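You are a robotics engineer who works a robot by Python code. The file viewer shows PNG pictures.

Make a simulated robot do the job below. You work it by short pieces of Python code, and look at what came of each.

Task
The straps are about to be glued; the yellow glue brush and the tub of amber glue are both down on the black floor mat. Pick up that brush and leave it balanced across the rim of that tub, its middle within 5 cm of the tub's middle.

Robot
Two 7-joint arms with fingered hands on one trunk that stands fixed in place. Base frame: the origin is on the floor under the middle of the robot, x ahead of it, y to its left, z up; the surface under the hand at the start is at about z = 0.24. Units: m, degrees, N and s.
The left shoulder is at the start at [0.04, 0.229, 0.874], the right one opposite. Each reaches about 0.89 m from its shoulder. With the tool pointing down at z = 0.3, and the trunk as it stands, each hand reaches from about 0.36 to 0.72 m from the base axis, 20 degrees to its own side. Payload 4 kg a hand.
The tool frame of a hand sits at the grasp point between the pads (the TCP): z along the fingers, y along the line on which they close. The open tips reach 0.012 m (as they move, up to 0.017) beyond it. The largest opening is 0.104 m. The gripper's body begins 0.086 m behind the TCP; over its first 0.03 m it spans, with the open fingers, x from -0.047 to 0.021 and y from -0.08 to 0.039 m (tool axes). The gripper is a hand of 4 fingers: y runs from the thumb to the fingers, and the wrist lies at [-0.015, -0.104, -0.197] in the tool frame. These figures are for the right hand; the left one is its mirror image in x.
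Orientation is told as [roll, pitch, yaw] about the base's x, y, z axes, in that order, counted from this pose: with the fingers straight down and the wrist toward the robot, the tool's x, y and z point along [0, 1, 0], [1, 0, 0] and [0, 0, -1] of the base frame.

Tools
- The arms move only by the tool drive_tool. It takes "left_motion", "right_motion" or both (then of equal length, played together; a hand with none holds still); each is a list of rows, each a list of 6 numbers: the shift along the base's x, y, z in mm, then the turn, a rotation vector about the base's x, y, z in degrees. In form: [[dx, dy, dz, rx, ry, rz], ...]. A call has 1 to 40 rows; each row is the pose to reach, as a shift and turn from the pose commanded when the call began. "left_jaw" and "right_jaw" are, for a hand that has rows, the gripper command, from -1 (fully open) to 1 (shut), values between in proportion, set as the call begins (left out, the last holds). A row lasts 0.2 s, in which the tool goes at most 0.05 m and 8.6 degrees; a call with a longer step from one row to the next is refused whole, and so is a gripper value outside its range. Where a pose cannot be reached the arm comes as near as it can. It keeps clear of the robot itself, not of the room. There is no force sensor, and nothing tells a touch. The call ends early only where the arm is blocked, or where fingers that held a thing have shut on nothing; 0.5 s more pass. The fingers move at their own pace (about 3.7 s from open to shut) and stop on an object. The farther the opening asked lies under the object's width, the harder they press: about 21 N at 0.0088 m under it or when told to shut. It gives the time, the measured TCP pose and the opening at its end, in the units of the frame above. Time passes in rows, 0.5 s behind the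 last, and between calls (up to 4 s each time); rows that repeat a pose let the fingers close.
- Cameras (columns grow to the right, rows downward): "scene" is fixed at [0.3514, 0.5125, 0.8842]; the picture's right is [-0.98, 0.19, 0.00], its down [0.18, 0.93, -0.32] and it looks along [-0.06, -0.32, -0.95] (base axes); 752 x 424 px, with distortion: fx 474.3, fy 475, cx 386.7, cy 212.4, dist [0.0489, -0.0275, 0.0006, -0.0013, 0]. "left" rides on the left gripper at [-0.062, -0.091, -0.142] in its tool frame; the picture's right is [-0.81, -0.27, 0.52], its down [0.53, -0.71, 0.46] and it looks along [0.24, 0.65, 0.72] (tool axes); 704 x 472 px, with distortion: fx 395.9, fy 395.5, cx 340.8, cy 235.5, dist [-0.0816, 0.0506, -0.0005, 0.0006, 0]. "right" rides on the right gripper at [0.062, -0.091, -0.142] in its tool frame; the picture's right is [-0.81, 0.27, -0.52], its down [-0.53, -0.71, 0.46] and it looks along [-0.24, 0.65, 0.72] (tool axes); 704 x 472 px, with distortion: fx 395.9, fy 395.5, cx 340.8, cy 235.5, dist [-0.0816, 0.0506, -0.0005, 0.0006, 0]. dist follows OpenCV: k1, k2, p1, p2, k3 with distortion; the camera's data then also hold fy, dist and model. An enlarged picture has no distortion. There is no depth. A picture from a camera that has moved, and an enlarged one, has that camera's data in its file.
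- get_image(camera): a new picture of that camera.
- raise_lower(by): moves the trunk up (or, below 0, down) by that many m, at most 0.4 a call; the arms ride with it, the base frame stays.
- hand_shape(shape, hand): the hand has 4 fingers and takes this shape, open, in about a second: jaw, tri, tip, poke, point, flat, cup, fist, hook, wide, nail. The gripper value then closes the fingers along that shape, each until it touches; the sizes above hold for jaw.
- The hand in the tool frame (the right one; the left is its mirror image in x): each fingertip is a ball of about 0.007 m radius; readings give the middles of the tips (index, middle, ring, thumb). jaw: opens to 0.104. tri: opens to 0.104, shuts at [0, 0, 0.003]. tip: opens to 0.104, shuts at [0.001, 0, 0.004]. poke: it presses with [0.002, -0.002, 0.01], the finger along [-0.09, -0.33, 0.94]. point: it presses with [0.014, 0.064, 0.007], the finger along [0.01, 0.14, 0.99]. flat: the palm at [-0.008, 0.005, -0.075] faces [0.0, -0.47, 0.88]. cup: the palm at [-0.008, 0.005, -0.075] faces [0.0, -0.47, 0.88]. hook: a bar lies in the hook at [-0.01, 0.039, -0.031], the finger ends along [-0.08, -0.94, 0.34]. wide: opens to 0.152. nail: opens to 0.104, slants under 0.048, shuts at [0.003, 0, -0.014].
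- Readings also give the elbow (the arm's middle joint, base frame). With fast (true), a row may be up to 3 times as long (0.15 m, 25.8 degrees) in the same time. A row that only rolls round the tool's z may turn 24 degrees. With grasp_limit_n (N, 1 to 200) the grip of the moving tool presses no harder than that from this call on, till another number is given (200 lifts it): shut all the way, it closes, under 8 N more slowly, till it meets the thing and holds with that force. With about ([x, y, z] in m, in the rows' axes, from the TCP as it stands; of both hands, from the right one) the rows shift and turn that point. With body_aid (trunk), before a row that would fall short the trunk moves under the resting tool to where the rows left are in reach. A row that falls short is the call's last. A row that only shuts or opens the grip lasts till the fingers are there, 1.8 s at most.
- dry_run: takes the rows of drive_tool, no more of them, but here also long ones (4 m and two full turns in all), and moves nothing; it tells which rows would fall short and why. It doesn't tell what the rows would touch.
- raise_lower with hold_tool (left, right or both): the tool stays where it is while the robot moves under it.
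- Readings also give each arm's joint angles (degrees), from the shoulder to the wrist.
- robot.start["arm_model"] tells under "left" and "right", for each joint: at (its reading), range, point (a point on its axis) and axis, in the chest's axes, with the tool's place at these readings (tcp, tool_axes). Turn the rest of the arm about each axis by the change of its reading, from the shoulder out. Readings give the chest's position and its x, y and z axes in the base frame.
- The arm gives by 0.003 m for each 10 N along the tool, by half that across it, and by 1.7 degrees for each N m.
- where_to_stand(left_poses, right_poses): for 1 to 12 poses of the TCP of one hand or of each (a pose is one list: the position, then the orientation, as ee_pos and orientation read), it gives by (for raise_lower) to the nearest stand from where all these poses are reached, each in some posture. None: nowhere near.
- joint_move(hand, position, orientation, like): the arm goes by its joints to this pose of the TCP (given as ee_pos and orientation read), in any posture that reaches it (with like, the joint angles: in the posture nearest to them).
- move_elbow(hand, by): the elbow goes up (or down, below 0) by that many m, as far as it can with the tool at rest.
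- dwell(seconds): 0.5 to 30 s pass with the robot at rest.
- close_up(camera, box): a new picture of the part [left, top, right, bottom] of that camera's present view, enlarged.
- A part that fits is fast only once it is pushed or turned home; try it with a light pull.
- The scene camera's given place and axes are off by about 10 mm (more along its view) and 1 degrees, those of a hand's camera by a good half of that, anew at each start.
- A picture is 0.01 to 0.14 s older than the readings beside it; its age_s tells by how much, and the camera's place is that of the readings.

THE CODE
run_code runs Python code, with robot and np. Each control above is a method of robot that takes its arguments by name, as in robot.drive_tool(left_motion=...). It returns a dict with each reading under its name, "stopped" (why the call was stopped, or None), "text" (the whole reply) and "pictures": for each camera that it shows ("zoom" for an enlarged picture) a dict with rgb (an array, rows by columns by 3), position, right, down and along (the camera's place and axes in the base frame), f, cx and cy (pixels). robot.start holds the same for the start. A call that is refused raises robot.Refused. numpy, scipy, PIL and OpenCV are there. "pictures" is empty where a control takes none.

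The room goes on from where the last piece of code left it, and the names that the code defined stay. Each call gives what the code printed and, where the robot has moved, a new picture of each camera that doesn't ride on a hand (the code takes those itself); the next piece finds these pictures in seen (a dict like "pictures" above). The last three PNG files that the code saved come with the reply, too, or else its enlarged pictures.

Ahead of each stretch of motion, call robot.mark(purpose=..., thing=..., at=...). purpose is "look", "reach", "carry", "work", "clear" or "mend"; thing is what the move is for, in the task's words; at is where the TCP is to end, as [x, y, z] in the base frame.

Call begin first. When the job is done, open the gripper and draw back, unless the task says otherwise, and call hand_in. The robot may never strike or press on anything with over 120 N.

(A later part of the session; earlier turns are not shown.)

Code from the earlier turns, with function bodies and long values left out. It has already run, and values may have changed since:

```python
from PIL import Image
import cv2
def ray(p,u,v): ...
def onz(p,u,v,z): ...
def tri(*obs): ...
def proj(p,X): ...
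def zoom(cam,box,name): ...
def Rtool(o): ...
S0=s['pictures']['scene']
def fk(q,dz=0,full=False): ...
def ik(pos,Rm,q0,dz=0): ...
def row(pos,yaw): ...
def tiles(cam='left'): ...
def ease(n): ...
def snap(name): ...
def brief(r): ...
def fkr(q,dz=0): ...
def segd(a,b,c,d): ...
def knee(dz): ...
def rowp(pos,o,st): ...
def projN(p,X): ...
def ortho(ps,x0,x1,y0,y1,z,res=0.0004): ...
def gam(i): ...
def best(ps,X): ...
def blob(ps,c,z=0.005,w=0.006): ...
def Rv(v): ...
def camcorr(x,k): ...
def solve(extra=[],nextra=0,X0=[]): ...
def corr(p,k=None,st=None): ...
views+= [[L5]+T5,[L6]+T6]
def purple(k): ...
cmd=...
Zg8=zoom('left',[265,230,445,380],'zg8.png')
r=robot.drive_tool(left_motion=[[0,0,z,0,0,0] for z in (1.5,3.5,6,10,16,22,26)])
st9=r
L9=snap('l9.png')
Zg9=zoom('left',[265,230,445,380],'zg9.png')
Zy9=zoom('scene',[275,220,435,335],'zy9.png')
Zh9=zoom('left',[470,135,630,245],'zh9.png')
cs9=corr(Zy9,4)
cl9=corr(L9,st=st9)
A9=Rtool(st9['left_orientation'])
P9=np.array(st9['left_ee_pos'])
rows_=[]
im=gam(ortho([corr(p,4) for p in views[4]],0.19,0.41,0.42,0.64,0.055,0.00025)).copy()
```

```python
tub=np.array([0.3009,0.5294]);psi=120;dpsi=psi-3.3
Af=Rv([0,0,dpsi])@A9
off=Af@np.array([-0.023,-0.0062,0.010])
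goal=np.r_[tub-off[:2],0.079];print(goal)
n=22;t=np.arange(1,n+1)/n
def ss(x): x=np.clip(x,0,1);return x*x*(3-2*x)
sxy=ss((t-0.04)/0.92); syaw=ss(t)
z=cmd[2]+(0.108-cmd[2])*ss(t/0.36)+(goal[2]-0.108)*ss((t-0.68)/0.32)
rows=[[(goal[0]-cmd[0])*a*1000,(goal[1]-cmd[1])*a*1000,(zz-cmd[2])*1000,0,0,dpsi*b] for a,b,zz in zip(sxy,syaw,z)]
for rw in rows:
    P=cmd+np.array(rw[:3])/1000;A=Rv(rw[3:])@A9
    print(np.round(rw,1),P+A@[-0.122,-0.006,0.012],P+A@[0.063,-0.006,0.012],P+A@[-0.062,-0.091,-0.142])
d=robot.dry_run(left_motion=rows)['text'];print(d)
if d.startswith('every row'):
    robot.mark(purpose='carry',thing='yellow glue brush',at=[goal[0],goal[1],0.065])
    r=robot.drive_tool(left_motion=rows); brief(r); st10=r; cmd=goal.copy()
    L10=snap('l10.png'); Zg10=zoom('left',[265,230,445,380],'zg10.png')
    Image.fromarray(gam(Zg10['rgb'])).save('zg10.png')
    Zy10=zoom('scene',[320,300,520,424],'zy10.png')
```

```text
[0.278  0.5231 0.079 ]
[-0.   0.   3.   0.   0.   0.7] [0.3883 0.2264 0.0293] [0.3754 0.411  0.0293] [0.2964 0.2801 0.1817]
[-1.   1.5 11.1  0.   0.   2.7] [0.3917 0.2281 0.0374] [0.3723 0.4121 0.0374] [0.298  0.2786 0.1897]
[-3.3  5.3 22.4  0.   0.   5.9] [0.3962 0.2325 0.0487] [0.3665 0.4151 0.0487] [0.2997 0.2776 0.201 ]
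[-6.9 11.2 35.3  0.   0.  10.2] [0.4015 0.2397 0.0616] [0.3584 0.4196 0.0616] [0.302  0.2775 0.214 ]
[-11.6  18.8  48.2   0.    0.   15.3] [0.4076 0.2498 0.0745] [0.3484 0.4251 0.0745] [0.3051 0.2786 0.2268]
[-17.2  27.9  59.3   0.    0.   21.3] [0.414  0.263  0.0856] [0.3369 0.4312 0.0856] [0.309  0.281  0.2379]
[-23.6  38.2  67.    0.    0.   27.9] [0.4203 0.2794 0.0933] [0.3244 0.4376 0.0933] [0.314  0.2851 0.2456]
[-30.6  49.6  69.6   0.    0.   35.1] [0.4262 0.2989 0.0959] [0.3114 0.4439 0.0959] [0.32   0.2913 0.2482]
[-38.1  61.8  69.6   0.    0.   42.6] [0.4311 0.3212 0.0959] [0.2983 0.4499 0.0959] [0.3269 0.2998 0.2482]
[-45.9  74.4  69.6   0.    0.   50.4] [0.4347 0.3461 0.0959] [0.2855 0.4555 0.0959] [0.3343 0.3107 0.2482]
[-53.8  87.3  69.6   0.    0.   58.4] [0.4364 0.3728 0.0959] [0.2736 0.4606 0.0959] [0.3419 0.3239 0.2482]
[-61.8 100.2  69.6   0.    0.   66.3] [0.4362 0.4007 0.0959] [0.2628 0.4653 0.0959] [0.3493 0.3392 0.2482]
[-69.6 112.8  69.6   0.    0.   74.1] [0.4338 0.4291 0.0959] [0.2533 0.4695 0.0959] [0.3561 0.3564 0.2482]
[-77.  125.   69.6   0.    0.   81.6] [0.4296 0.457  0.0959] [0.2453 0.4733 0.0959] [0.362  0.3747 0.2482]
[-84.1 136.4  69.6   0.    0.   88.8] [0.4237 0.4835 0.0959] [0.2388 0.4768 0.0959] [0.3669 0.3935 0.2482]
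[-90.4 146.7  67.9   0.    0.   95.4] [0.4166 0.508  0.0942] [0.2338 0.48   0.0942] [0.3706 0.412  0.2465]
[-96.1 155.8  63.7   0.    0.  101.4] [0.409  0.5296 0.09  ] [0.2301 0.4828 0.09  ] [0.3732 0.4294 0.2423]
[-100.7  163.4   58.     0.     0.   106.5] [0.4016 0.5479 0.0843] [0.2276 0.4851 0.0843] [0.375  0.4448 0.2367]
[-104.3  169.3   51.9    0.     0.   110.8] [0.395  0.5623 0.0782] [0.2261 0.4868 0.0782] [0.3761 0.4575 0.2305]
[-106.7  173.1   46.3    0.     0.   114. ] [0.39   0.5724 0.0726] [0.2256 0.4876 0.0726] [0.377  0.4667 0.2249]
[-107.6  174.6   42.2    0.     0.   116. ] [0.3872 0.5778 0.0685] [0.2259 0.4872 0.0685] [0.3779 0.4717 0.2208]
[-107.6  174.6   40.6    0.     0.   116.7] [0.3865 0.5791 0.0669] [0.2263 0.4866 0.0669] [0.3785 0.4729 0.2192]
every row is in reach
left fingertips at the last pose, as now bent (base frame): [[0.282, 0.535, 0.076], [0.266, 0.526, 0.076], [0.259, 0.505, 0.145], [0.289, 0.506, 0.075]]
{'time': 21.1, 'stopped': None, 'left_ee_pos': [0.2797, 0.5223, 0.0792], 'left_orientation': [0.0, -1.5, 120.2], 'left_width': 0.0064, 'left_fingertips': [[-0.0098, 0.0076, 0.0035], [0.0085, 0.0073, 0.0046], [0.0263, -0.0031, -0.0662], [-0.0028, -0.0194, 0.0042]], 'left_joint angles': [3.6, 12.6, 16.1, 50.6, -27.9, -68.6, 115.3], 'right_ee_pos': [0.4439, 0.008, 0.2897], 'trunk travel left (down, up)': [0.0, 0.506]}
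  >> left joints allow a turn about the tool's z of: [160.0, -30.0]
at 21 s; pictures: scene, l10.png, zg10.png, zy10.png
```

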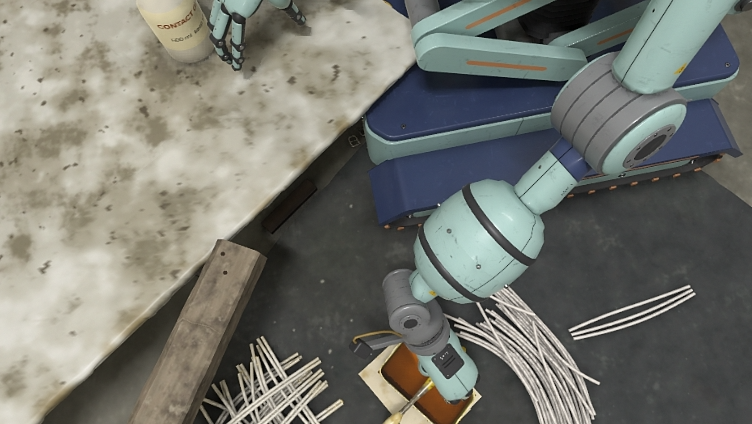

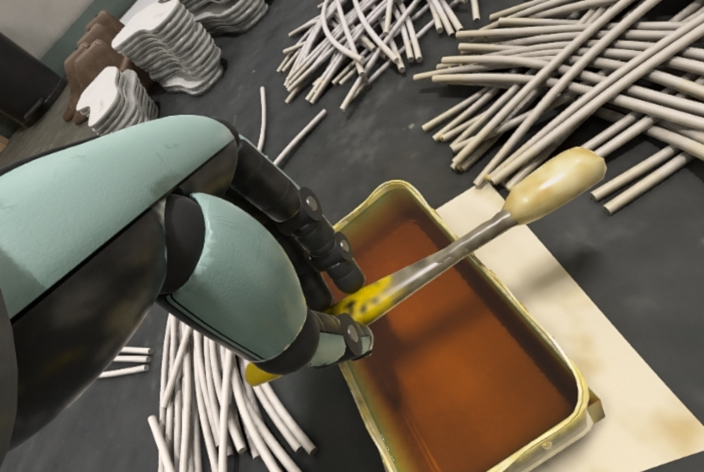

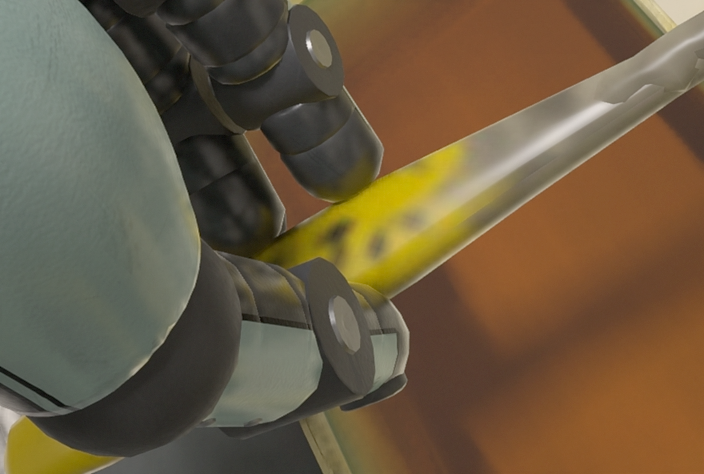

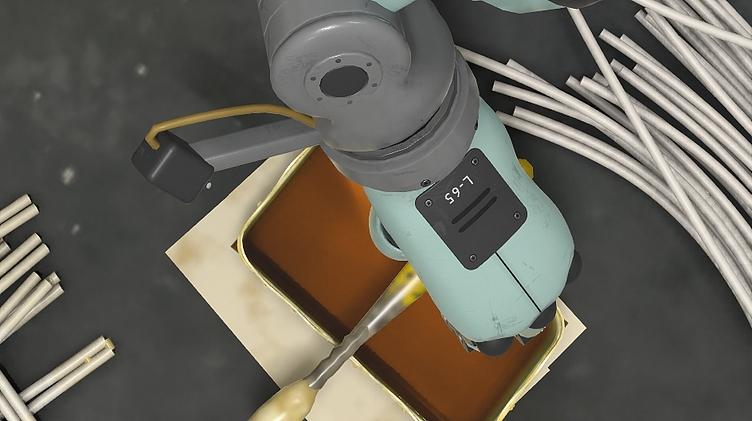

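```python
T10=tiles()
cs10=corr(Zy10,4);cl10=corr(L10,st=st10)
A10=Rtool(st10['left_orientation']);P10=np.array(st10['left_ee_pos'])
for n_,a,b in (('neck',(311,386),(509,217)),('handle end',(529,163),(248,379)),('box corner',(231,245),(593,390))):
    X,e_=tri((cs10,*a),(cl10,*b));print(n_,X,e_,A10.T@(X-P10))
cv=[corr(p,st=st10) for p in [L10]+T10]
a=ortho([corr(p,4) for p in views[4]],0.21,0.41,0.44,0.64,0.0525,0.00025)
b=ortho(cv,0.21,0.41,0.44,0.64,0.0525,0.00025)
im=gam(np.hstack([a,b])).copy();im[::80,:]=(0,0,255);im[:,::80]=(0,0,255)
for tx in (-0.122,-0.082,-0.0295,0,0.063):
    X=P10+A10@[tx,-0.0062,0.01]
    for o in (0,800): cv2.circle(im,(int((X[0]-0.21)/0.00025)+o,int((X[1]-0.44)/0.00025)),5,(255,0,0),-1)
Image.fromarray(im).save('tub.png')
Zh10=zoom('left',[470,135,630,245],'zh10.png')
Zc10=zoom('left',[500,340,680,465],'zc10.png')
```

```text
neck [0.351  0.5651 0.0615] [0.0006015891997204162, 0.0006015891997203556] [-0.0832  0.0007  0.0177]
handle end [0.2276 0.4863 0.067 ] [0.0013493548745511625, 0.0013493548745512362] [ 0.0631 -0.0052  0.012 ]
box corner [0.3763 0.4968 0.0502] [0.0006523575981808958, 0.0006523575981808383] [-0.0706 -0.0713  0.0272]
at 21 s; pictures: tub.png, zh10.png, zc10.png
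```

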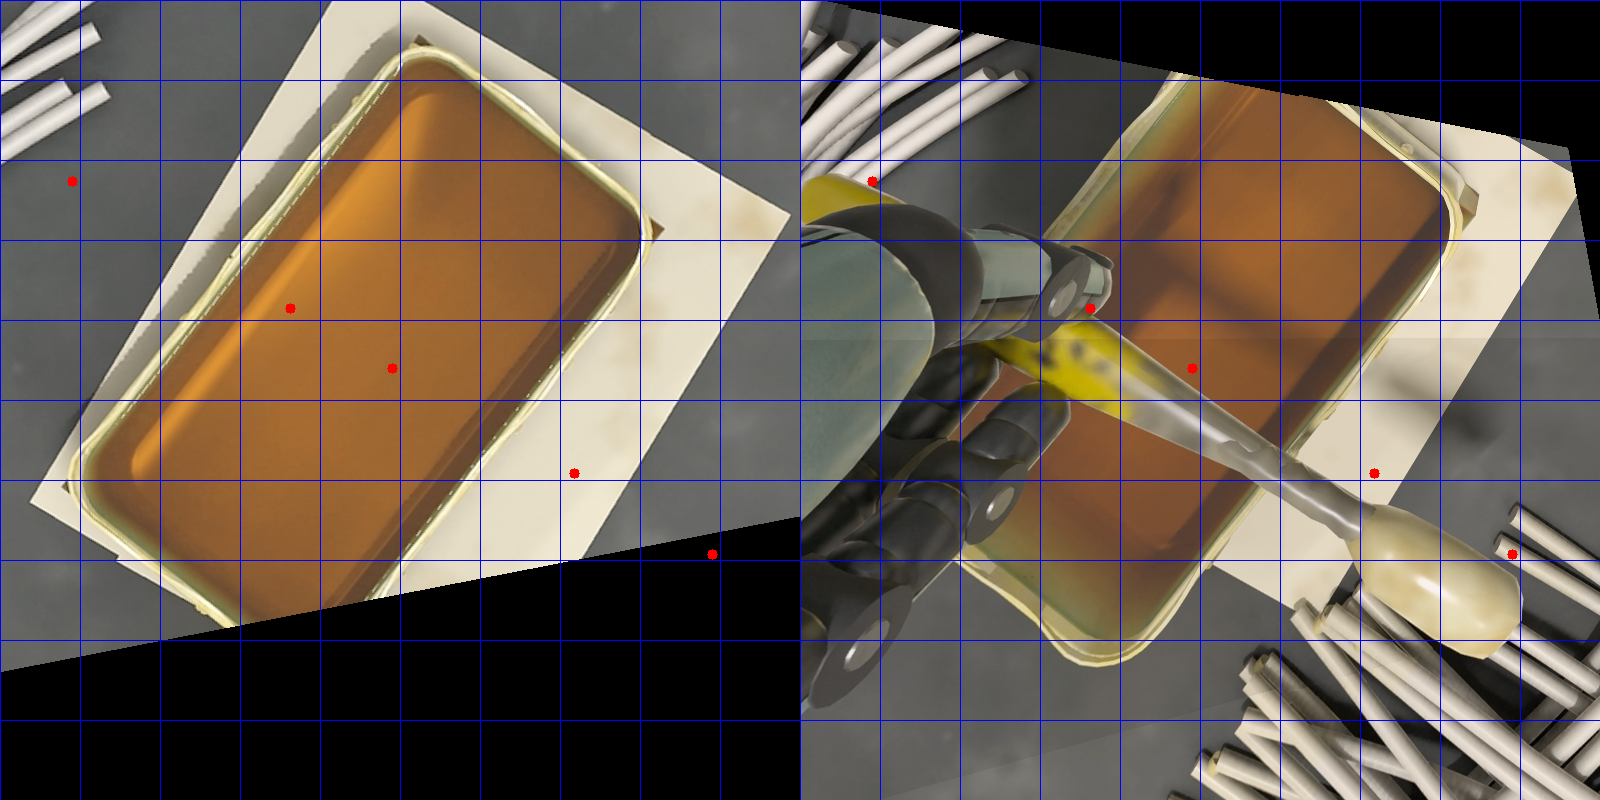

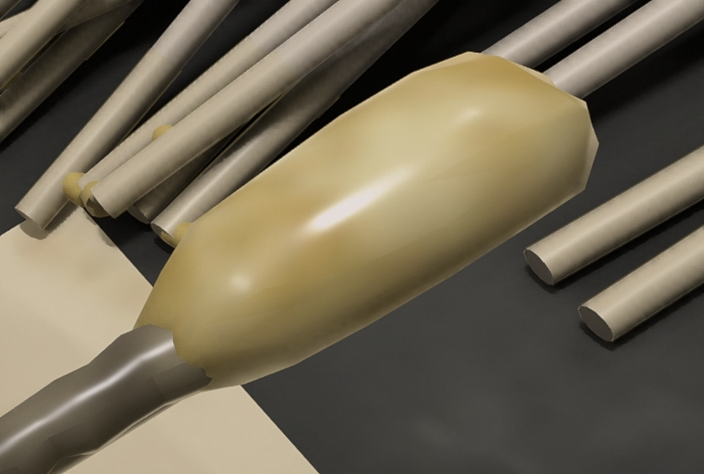

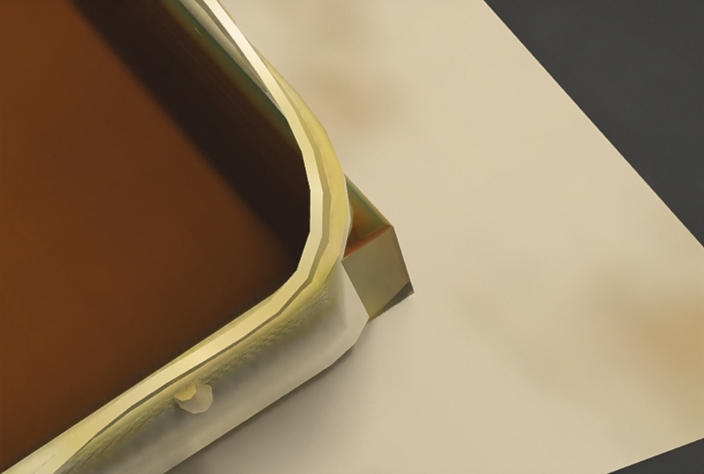

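```python
Zy11=zoom('scene',[365,350,490,424],'zy11.png')
ims=[]
for z in (0.062,0.068):
    a=ortho([corr(Zy11,4)],0.27,0.40,0.50,0.60,z,0.0002)
    b=ortho(cv,0.27,0.40,0.50,0.60,z,0.0002)
    w=a.shape[1]
    a=gam(a).copy();b=gam(b).copy()
    for im in (a,b):
        im[::50,:]=(0,0,255);im[:,::50]=(0,0,255)
        for tx in (-0.122,-0.082,-0.0295,0,0.063):
            X=P10+A10@[tx,-0.0062,0.01];cv2.circle(im,(int((X[0]-0.27)/0.0002),int((X[1]-0.50)/0.0002)),4,(255,0,0),-1)
    ims.append(np.hstack([a,b]))
Image.fromarray(np.vstack(ims)).save('tub.png')
Image.fromarray(gam(np.vstack([np.hstack([Zg9['rgb'],Zg10['rgb']]),np.hstack([Zh9['rgb'],Zh10['rgb']])]))).save('cmp.png')
for n_,pts in (('paper/stick',((95,352),(540,265))),('stick2',((111,349),(597,322)))):
    print(n_,onz(cs10,*pts[0],0.005),onz(corr(Zh10,st=st10),*pts[1],0.005))
```

```text
paper/stick [0.4529 0.5329 0.005 ] [0.385  0.6071 0.005 ]
stick2 [0.4448 0.533  0.005 ] [0.39   0.5975 0.005 ]
at 21 s; pictures: zy11.png, tub.png, cmp.png
```

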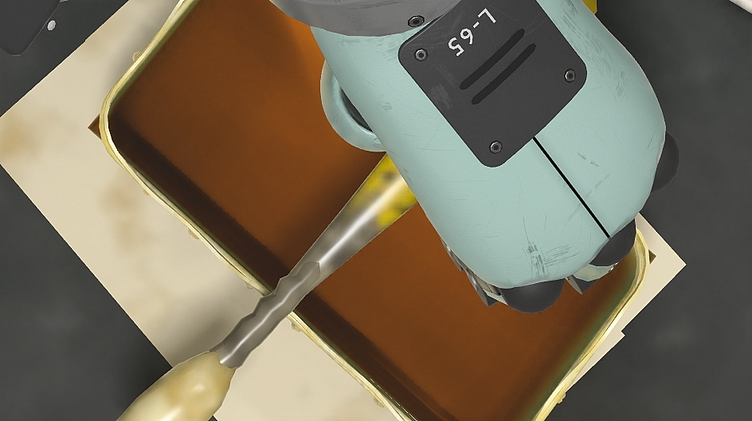

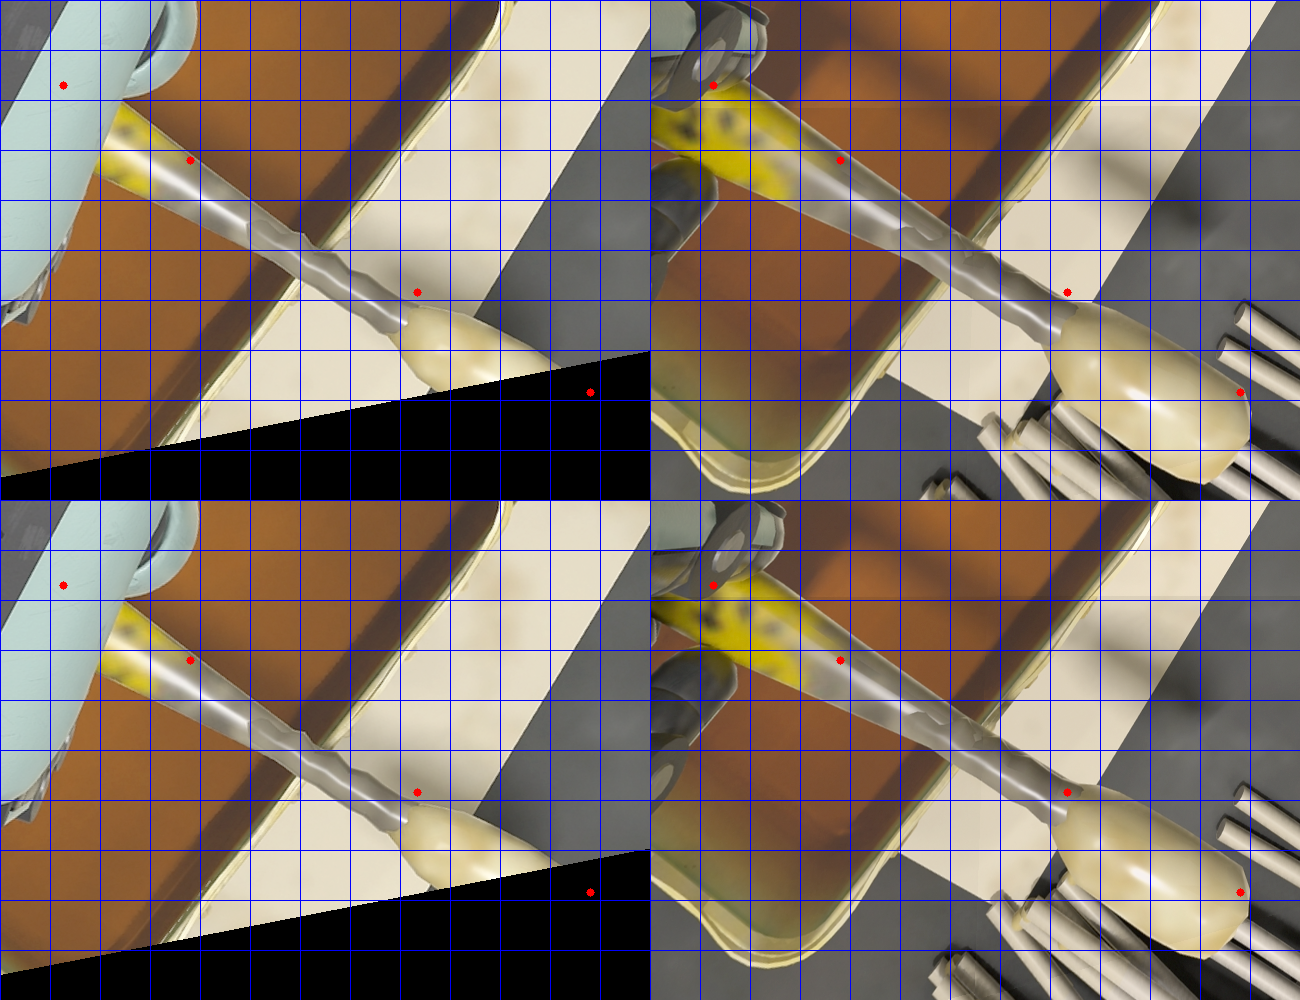

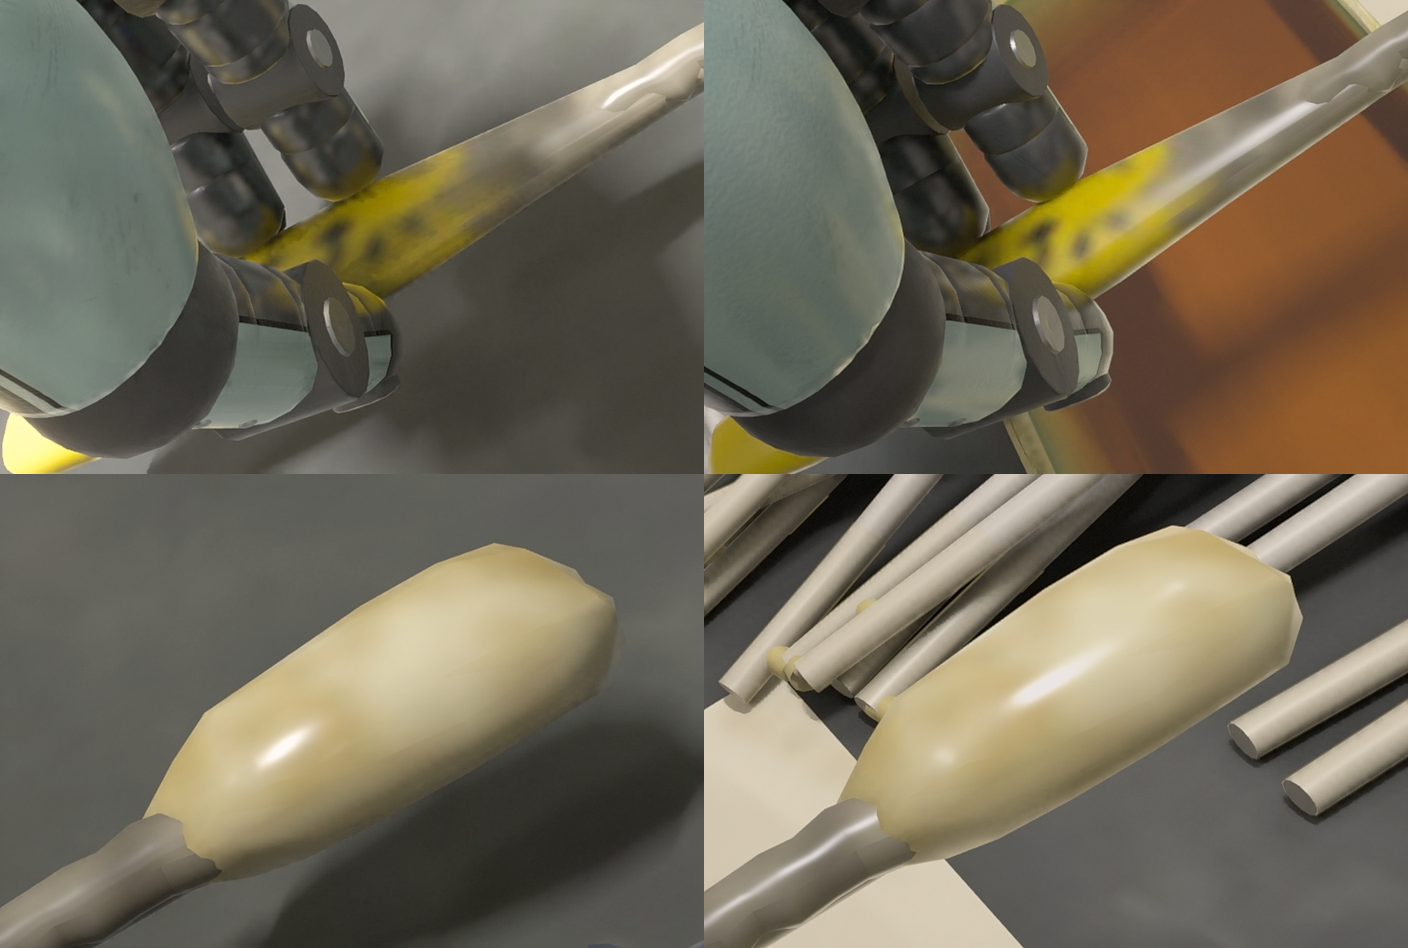

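```python
goal=cmd+np.array([0.0005,-0.003,-0.0128])
robot.mark(purpose='carry',thing='yellow glue brush',at=goal.tolist())
r=robot.drive_tool(left_motion=[list((goal-cmd)*1000*k)+[0,0,0] for k in ease(5)]); brief(r); st11=r; cmd=goal.copy()
L11=snap('l11.png'); Zg11=zoom('left',[265,230,445,380],'zg11.png');Zh11=zoom('left',[470,135,630,245],'zh11.png')
Zy12=zoom('scene',[365,350,490,424],'zy12.png')
Image.fromarray(L11['rgb']).save('l11.png')
Image.fromarray(gam(np.vstack([np.hstack([Zg10['rgb'],Zg11['rgb']]),np.hstack([Zh10['rgb'],Zh11['rgb']])]))).save('cmp.png')
```

```text
{'time': 22.4, 'stopped': None, 'left_ee_pos': [0.2792, 0.5189, 0.0658], 'left_orientation': [-0.1, -1.6, 120.1], 'left_width': 0.0064, 'left_fingertips': [[-0.0098, 0.0076, 0.0035], [0.0085, 0.0073, 0.0046], [0.0263, -0.0031, -0.0662], [-0.0028, -0.0194, 0.0042]], 'left_joint angles': [5.6, 12.7, 15.4, 45.2, -29.0, -65.7, 117.5], 'right_ee_pos': [0.4439, 0.008, 0.2898], 'trunk travel left (down, up)': [0.0, 0.506]}
  >> left joints allow a turn about the tool's z of: [150.0, -20.0]
at 24 s; pictures: scene, zy12.png, l11.png, cmp.png
```

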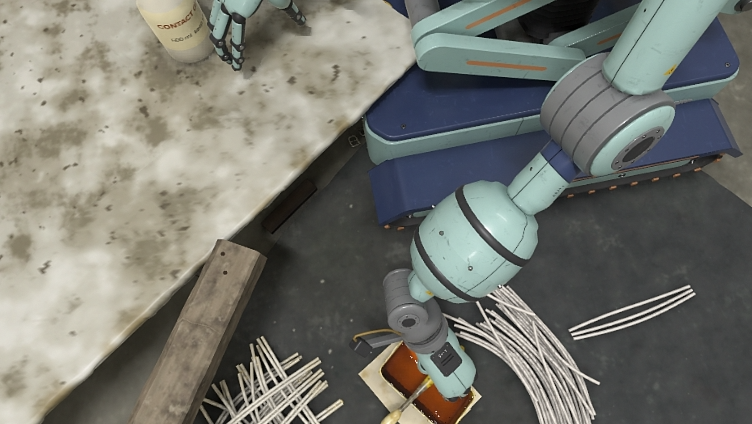

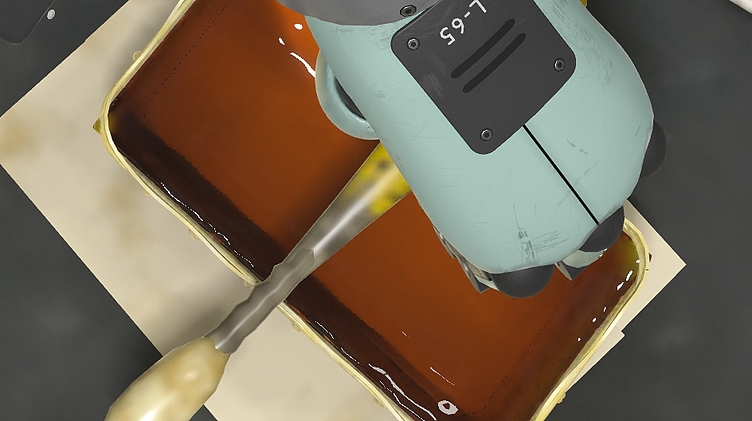

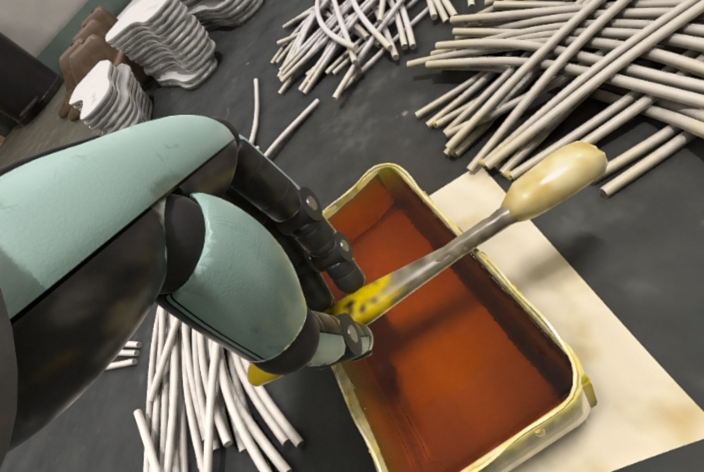

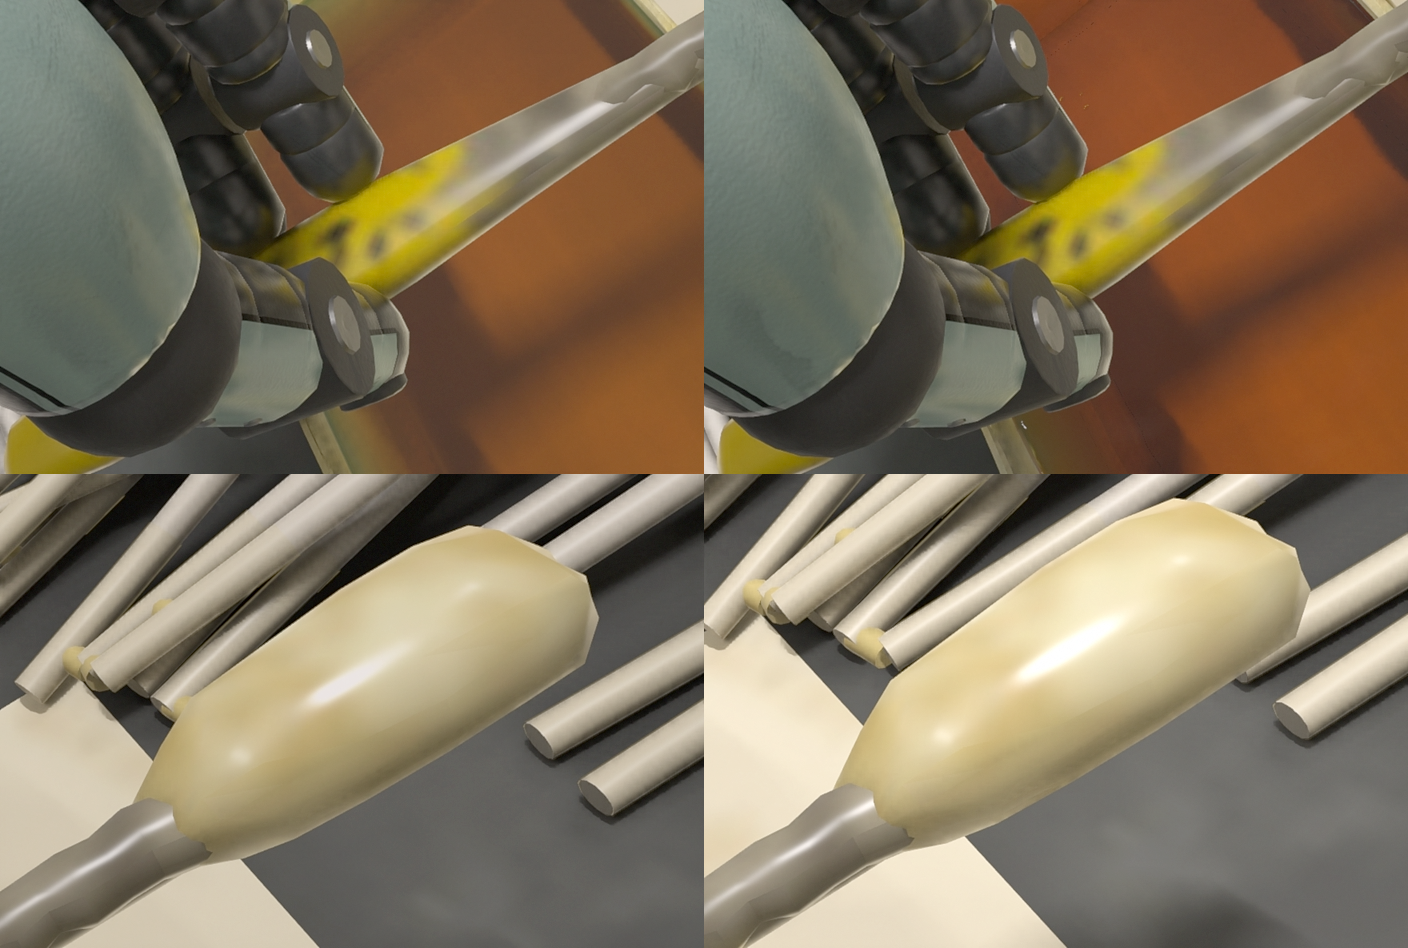

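```python
robot.mark(purpose='clear',thing='yellow glue brush',at=[0.285,0.49,0.19])
r=robot.drive_tool(left_motion=[[0,0,0,0,0,0]],left_jaw=0.0); brief(r); st12=r
L12=snap('l12.png'); Zy13=zoom('scene',[365,350,490,424],'zy13.png')
```

```text
{'time': 25.4, 'stopped': None, 'left_ee_pos': [0.2794, 0.5197, 0.0661], 'left_orientation': [0.0, -1.6, 120.1], 'left_width': 0.0508, 'left_fingertips': [[-0.0089, 0.033, 0.0035], [0.0076, 0.0327, 0.0038], [0.0252, -0.0077, -0.055], [0.0, -0.0356, 0.0034]], 'left_joint angles': [5.6, 12.7, 15.4, 45.1, -29.0, -65.7, 117.6], 'right_ee_pos': [0.4439, 0.0081, 0.2898], 'trunk travel left (down, up)': [0.0, 0.506]}
  >> left joints allow a turn about the tool's z of: [150.0, -20.0]
at 26 s; pictures: scene, l12.png, zy13.png
```

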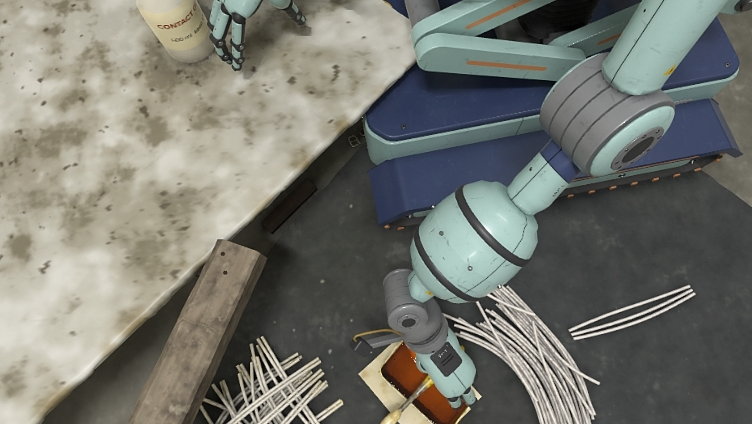

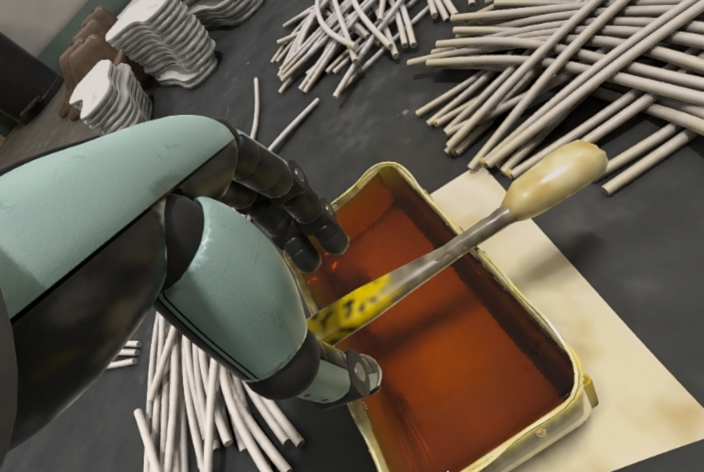

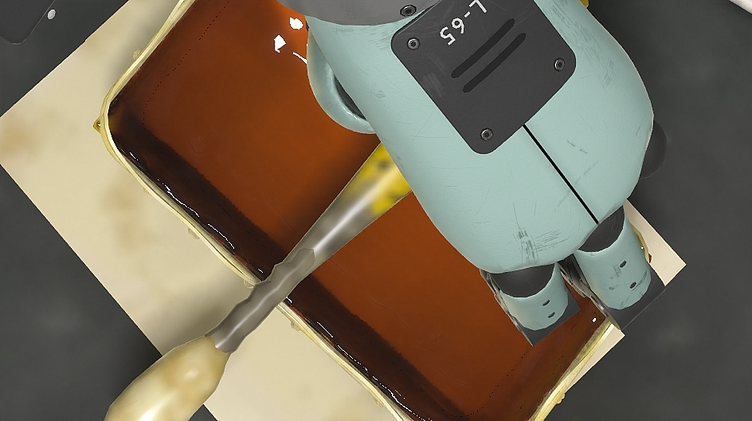

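```python
n=10;t=np.arange(1,n+1)/n
rows=[[-15*a,-80*a,135*b,0,0,-20*a] for a,b in zip(ss((t-0.25)/0.75),ss(t))]
d=robot.dry_run(left_motion=rows)['text'];print(d)
if d.startswith('every row'):
    robot.mark(purpose='clear',thing='yellow glue brush',at=(cmd+np.array(rows[-1][:3])/1000).tolist())
    r=robot.drive_tool(left_motion=rows,left_jaw=-1); brief(r); st13=r
    L13=snap('l13.png'); Zy14=zoom('scene',[335,314,505,424],'zy14.png')
```

```text
every row is in reach
left fingertips at the last pose, as now bent (base frame): [[0.267, 0.473, 0.198], [0.25, 0.47, 0.198], [0.241, 0.427, 0.256], [0.27, 0.406, 0.198]]
{'time': 31.3, 'stopped': None, 'left_ee_pos': [0.2648, 0.4394, 0.2011], 'left_orientation': [0.2, -1.5, 100.1], 'left_width': 0.0978, 'left_fingertips': [[-0.0073, 0.0564, 0.0029], [0.0083, 0.0594, 0.0039], [0.0252, -0.0077, -0.055], [0.0004, -0.0597, 0.002]], 'left_joint angles': [-19.4, 12.0, 6.1, 100.5, -24.4, -87.3, 100.2], 'right_ee_pos': [0.4439, 0.008, 0.2897], 'trunk travel left (down, up)': [0.0, 0.506]}
  >> left joints allow a turn about the tool's z of: [360.0, -190.0]
at 32 s; pictures: scene, l13.png, zy14.png
```

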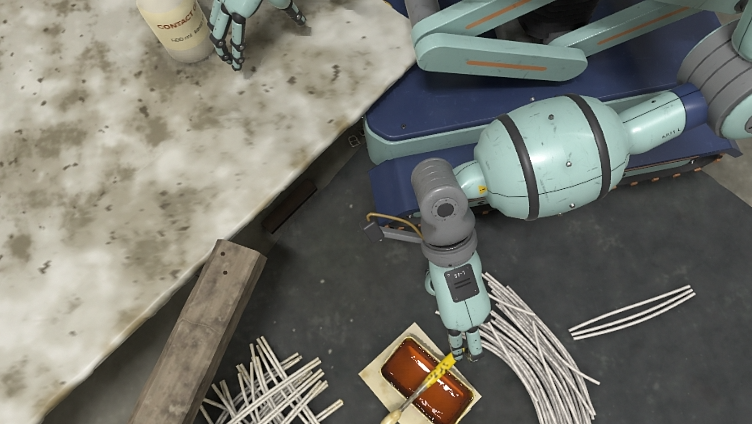

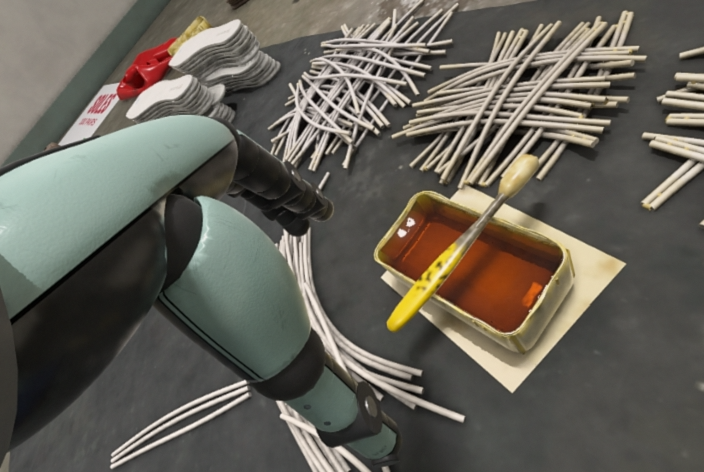

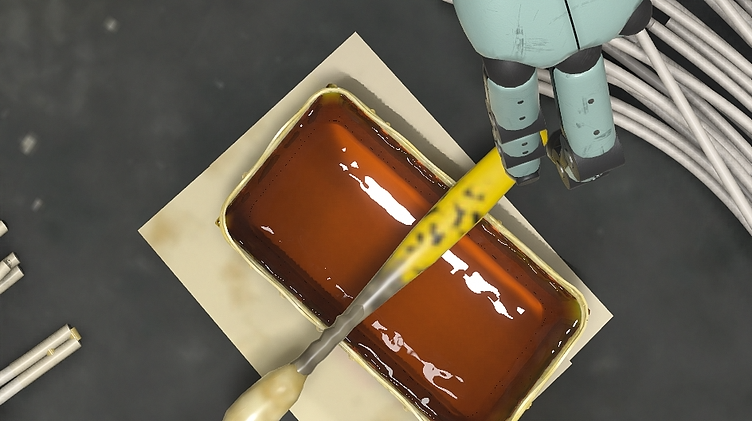

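```python
c=corr(L13,st=st13)
a=onz(c,390,329,0.056);b=onz(c,531,156,0.06);m=(a+b)/2
print(a,b,np.linalg.norm(a-b),m,'offset',np.linalg.norm(m[:2]-tub))
print('neck at release / now',onz(corr(Zy13,4),219,346,0.056),onz(corr(Zy14,4),298,370,0.056))
Ze=zoom('left',[345,140,645,400],'ze.png')
S=robot.get_image(camera='scene')['pictures']['scene']
Image.fromarray(np.vstack([S0['rgb'],S['rgb']])).save('cmp.png')
```

```text
[0.2316 0.4837 0.056 ] [0.3874 0.5825 0.06  ] 0.18449108197652422 [0.3095 0.5331 0.058 ] offset 0.00937290661239913
neck at release / now [0.3507 0.5609 0.056 ] [0.3514 0.5606 0.056 ]
at 34 s; pictures: ze.png, cmp.png
```

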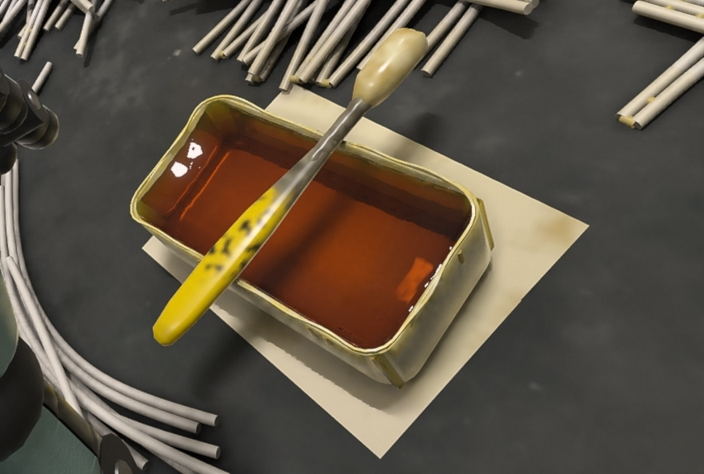

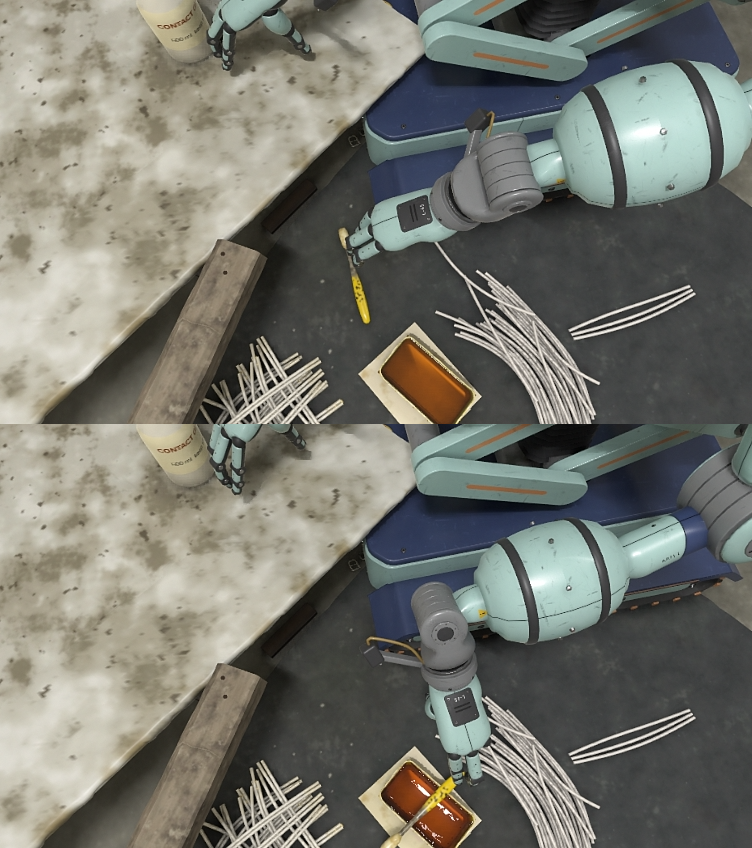

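Request:
hand_in()

```text
Handed in.
```

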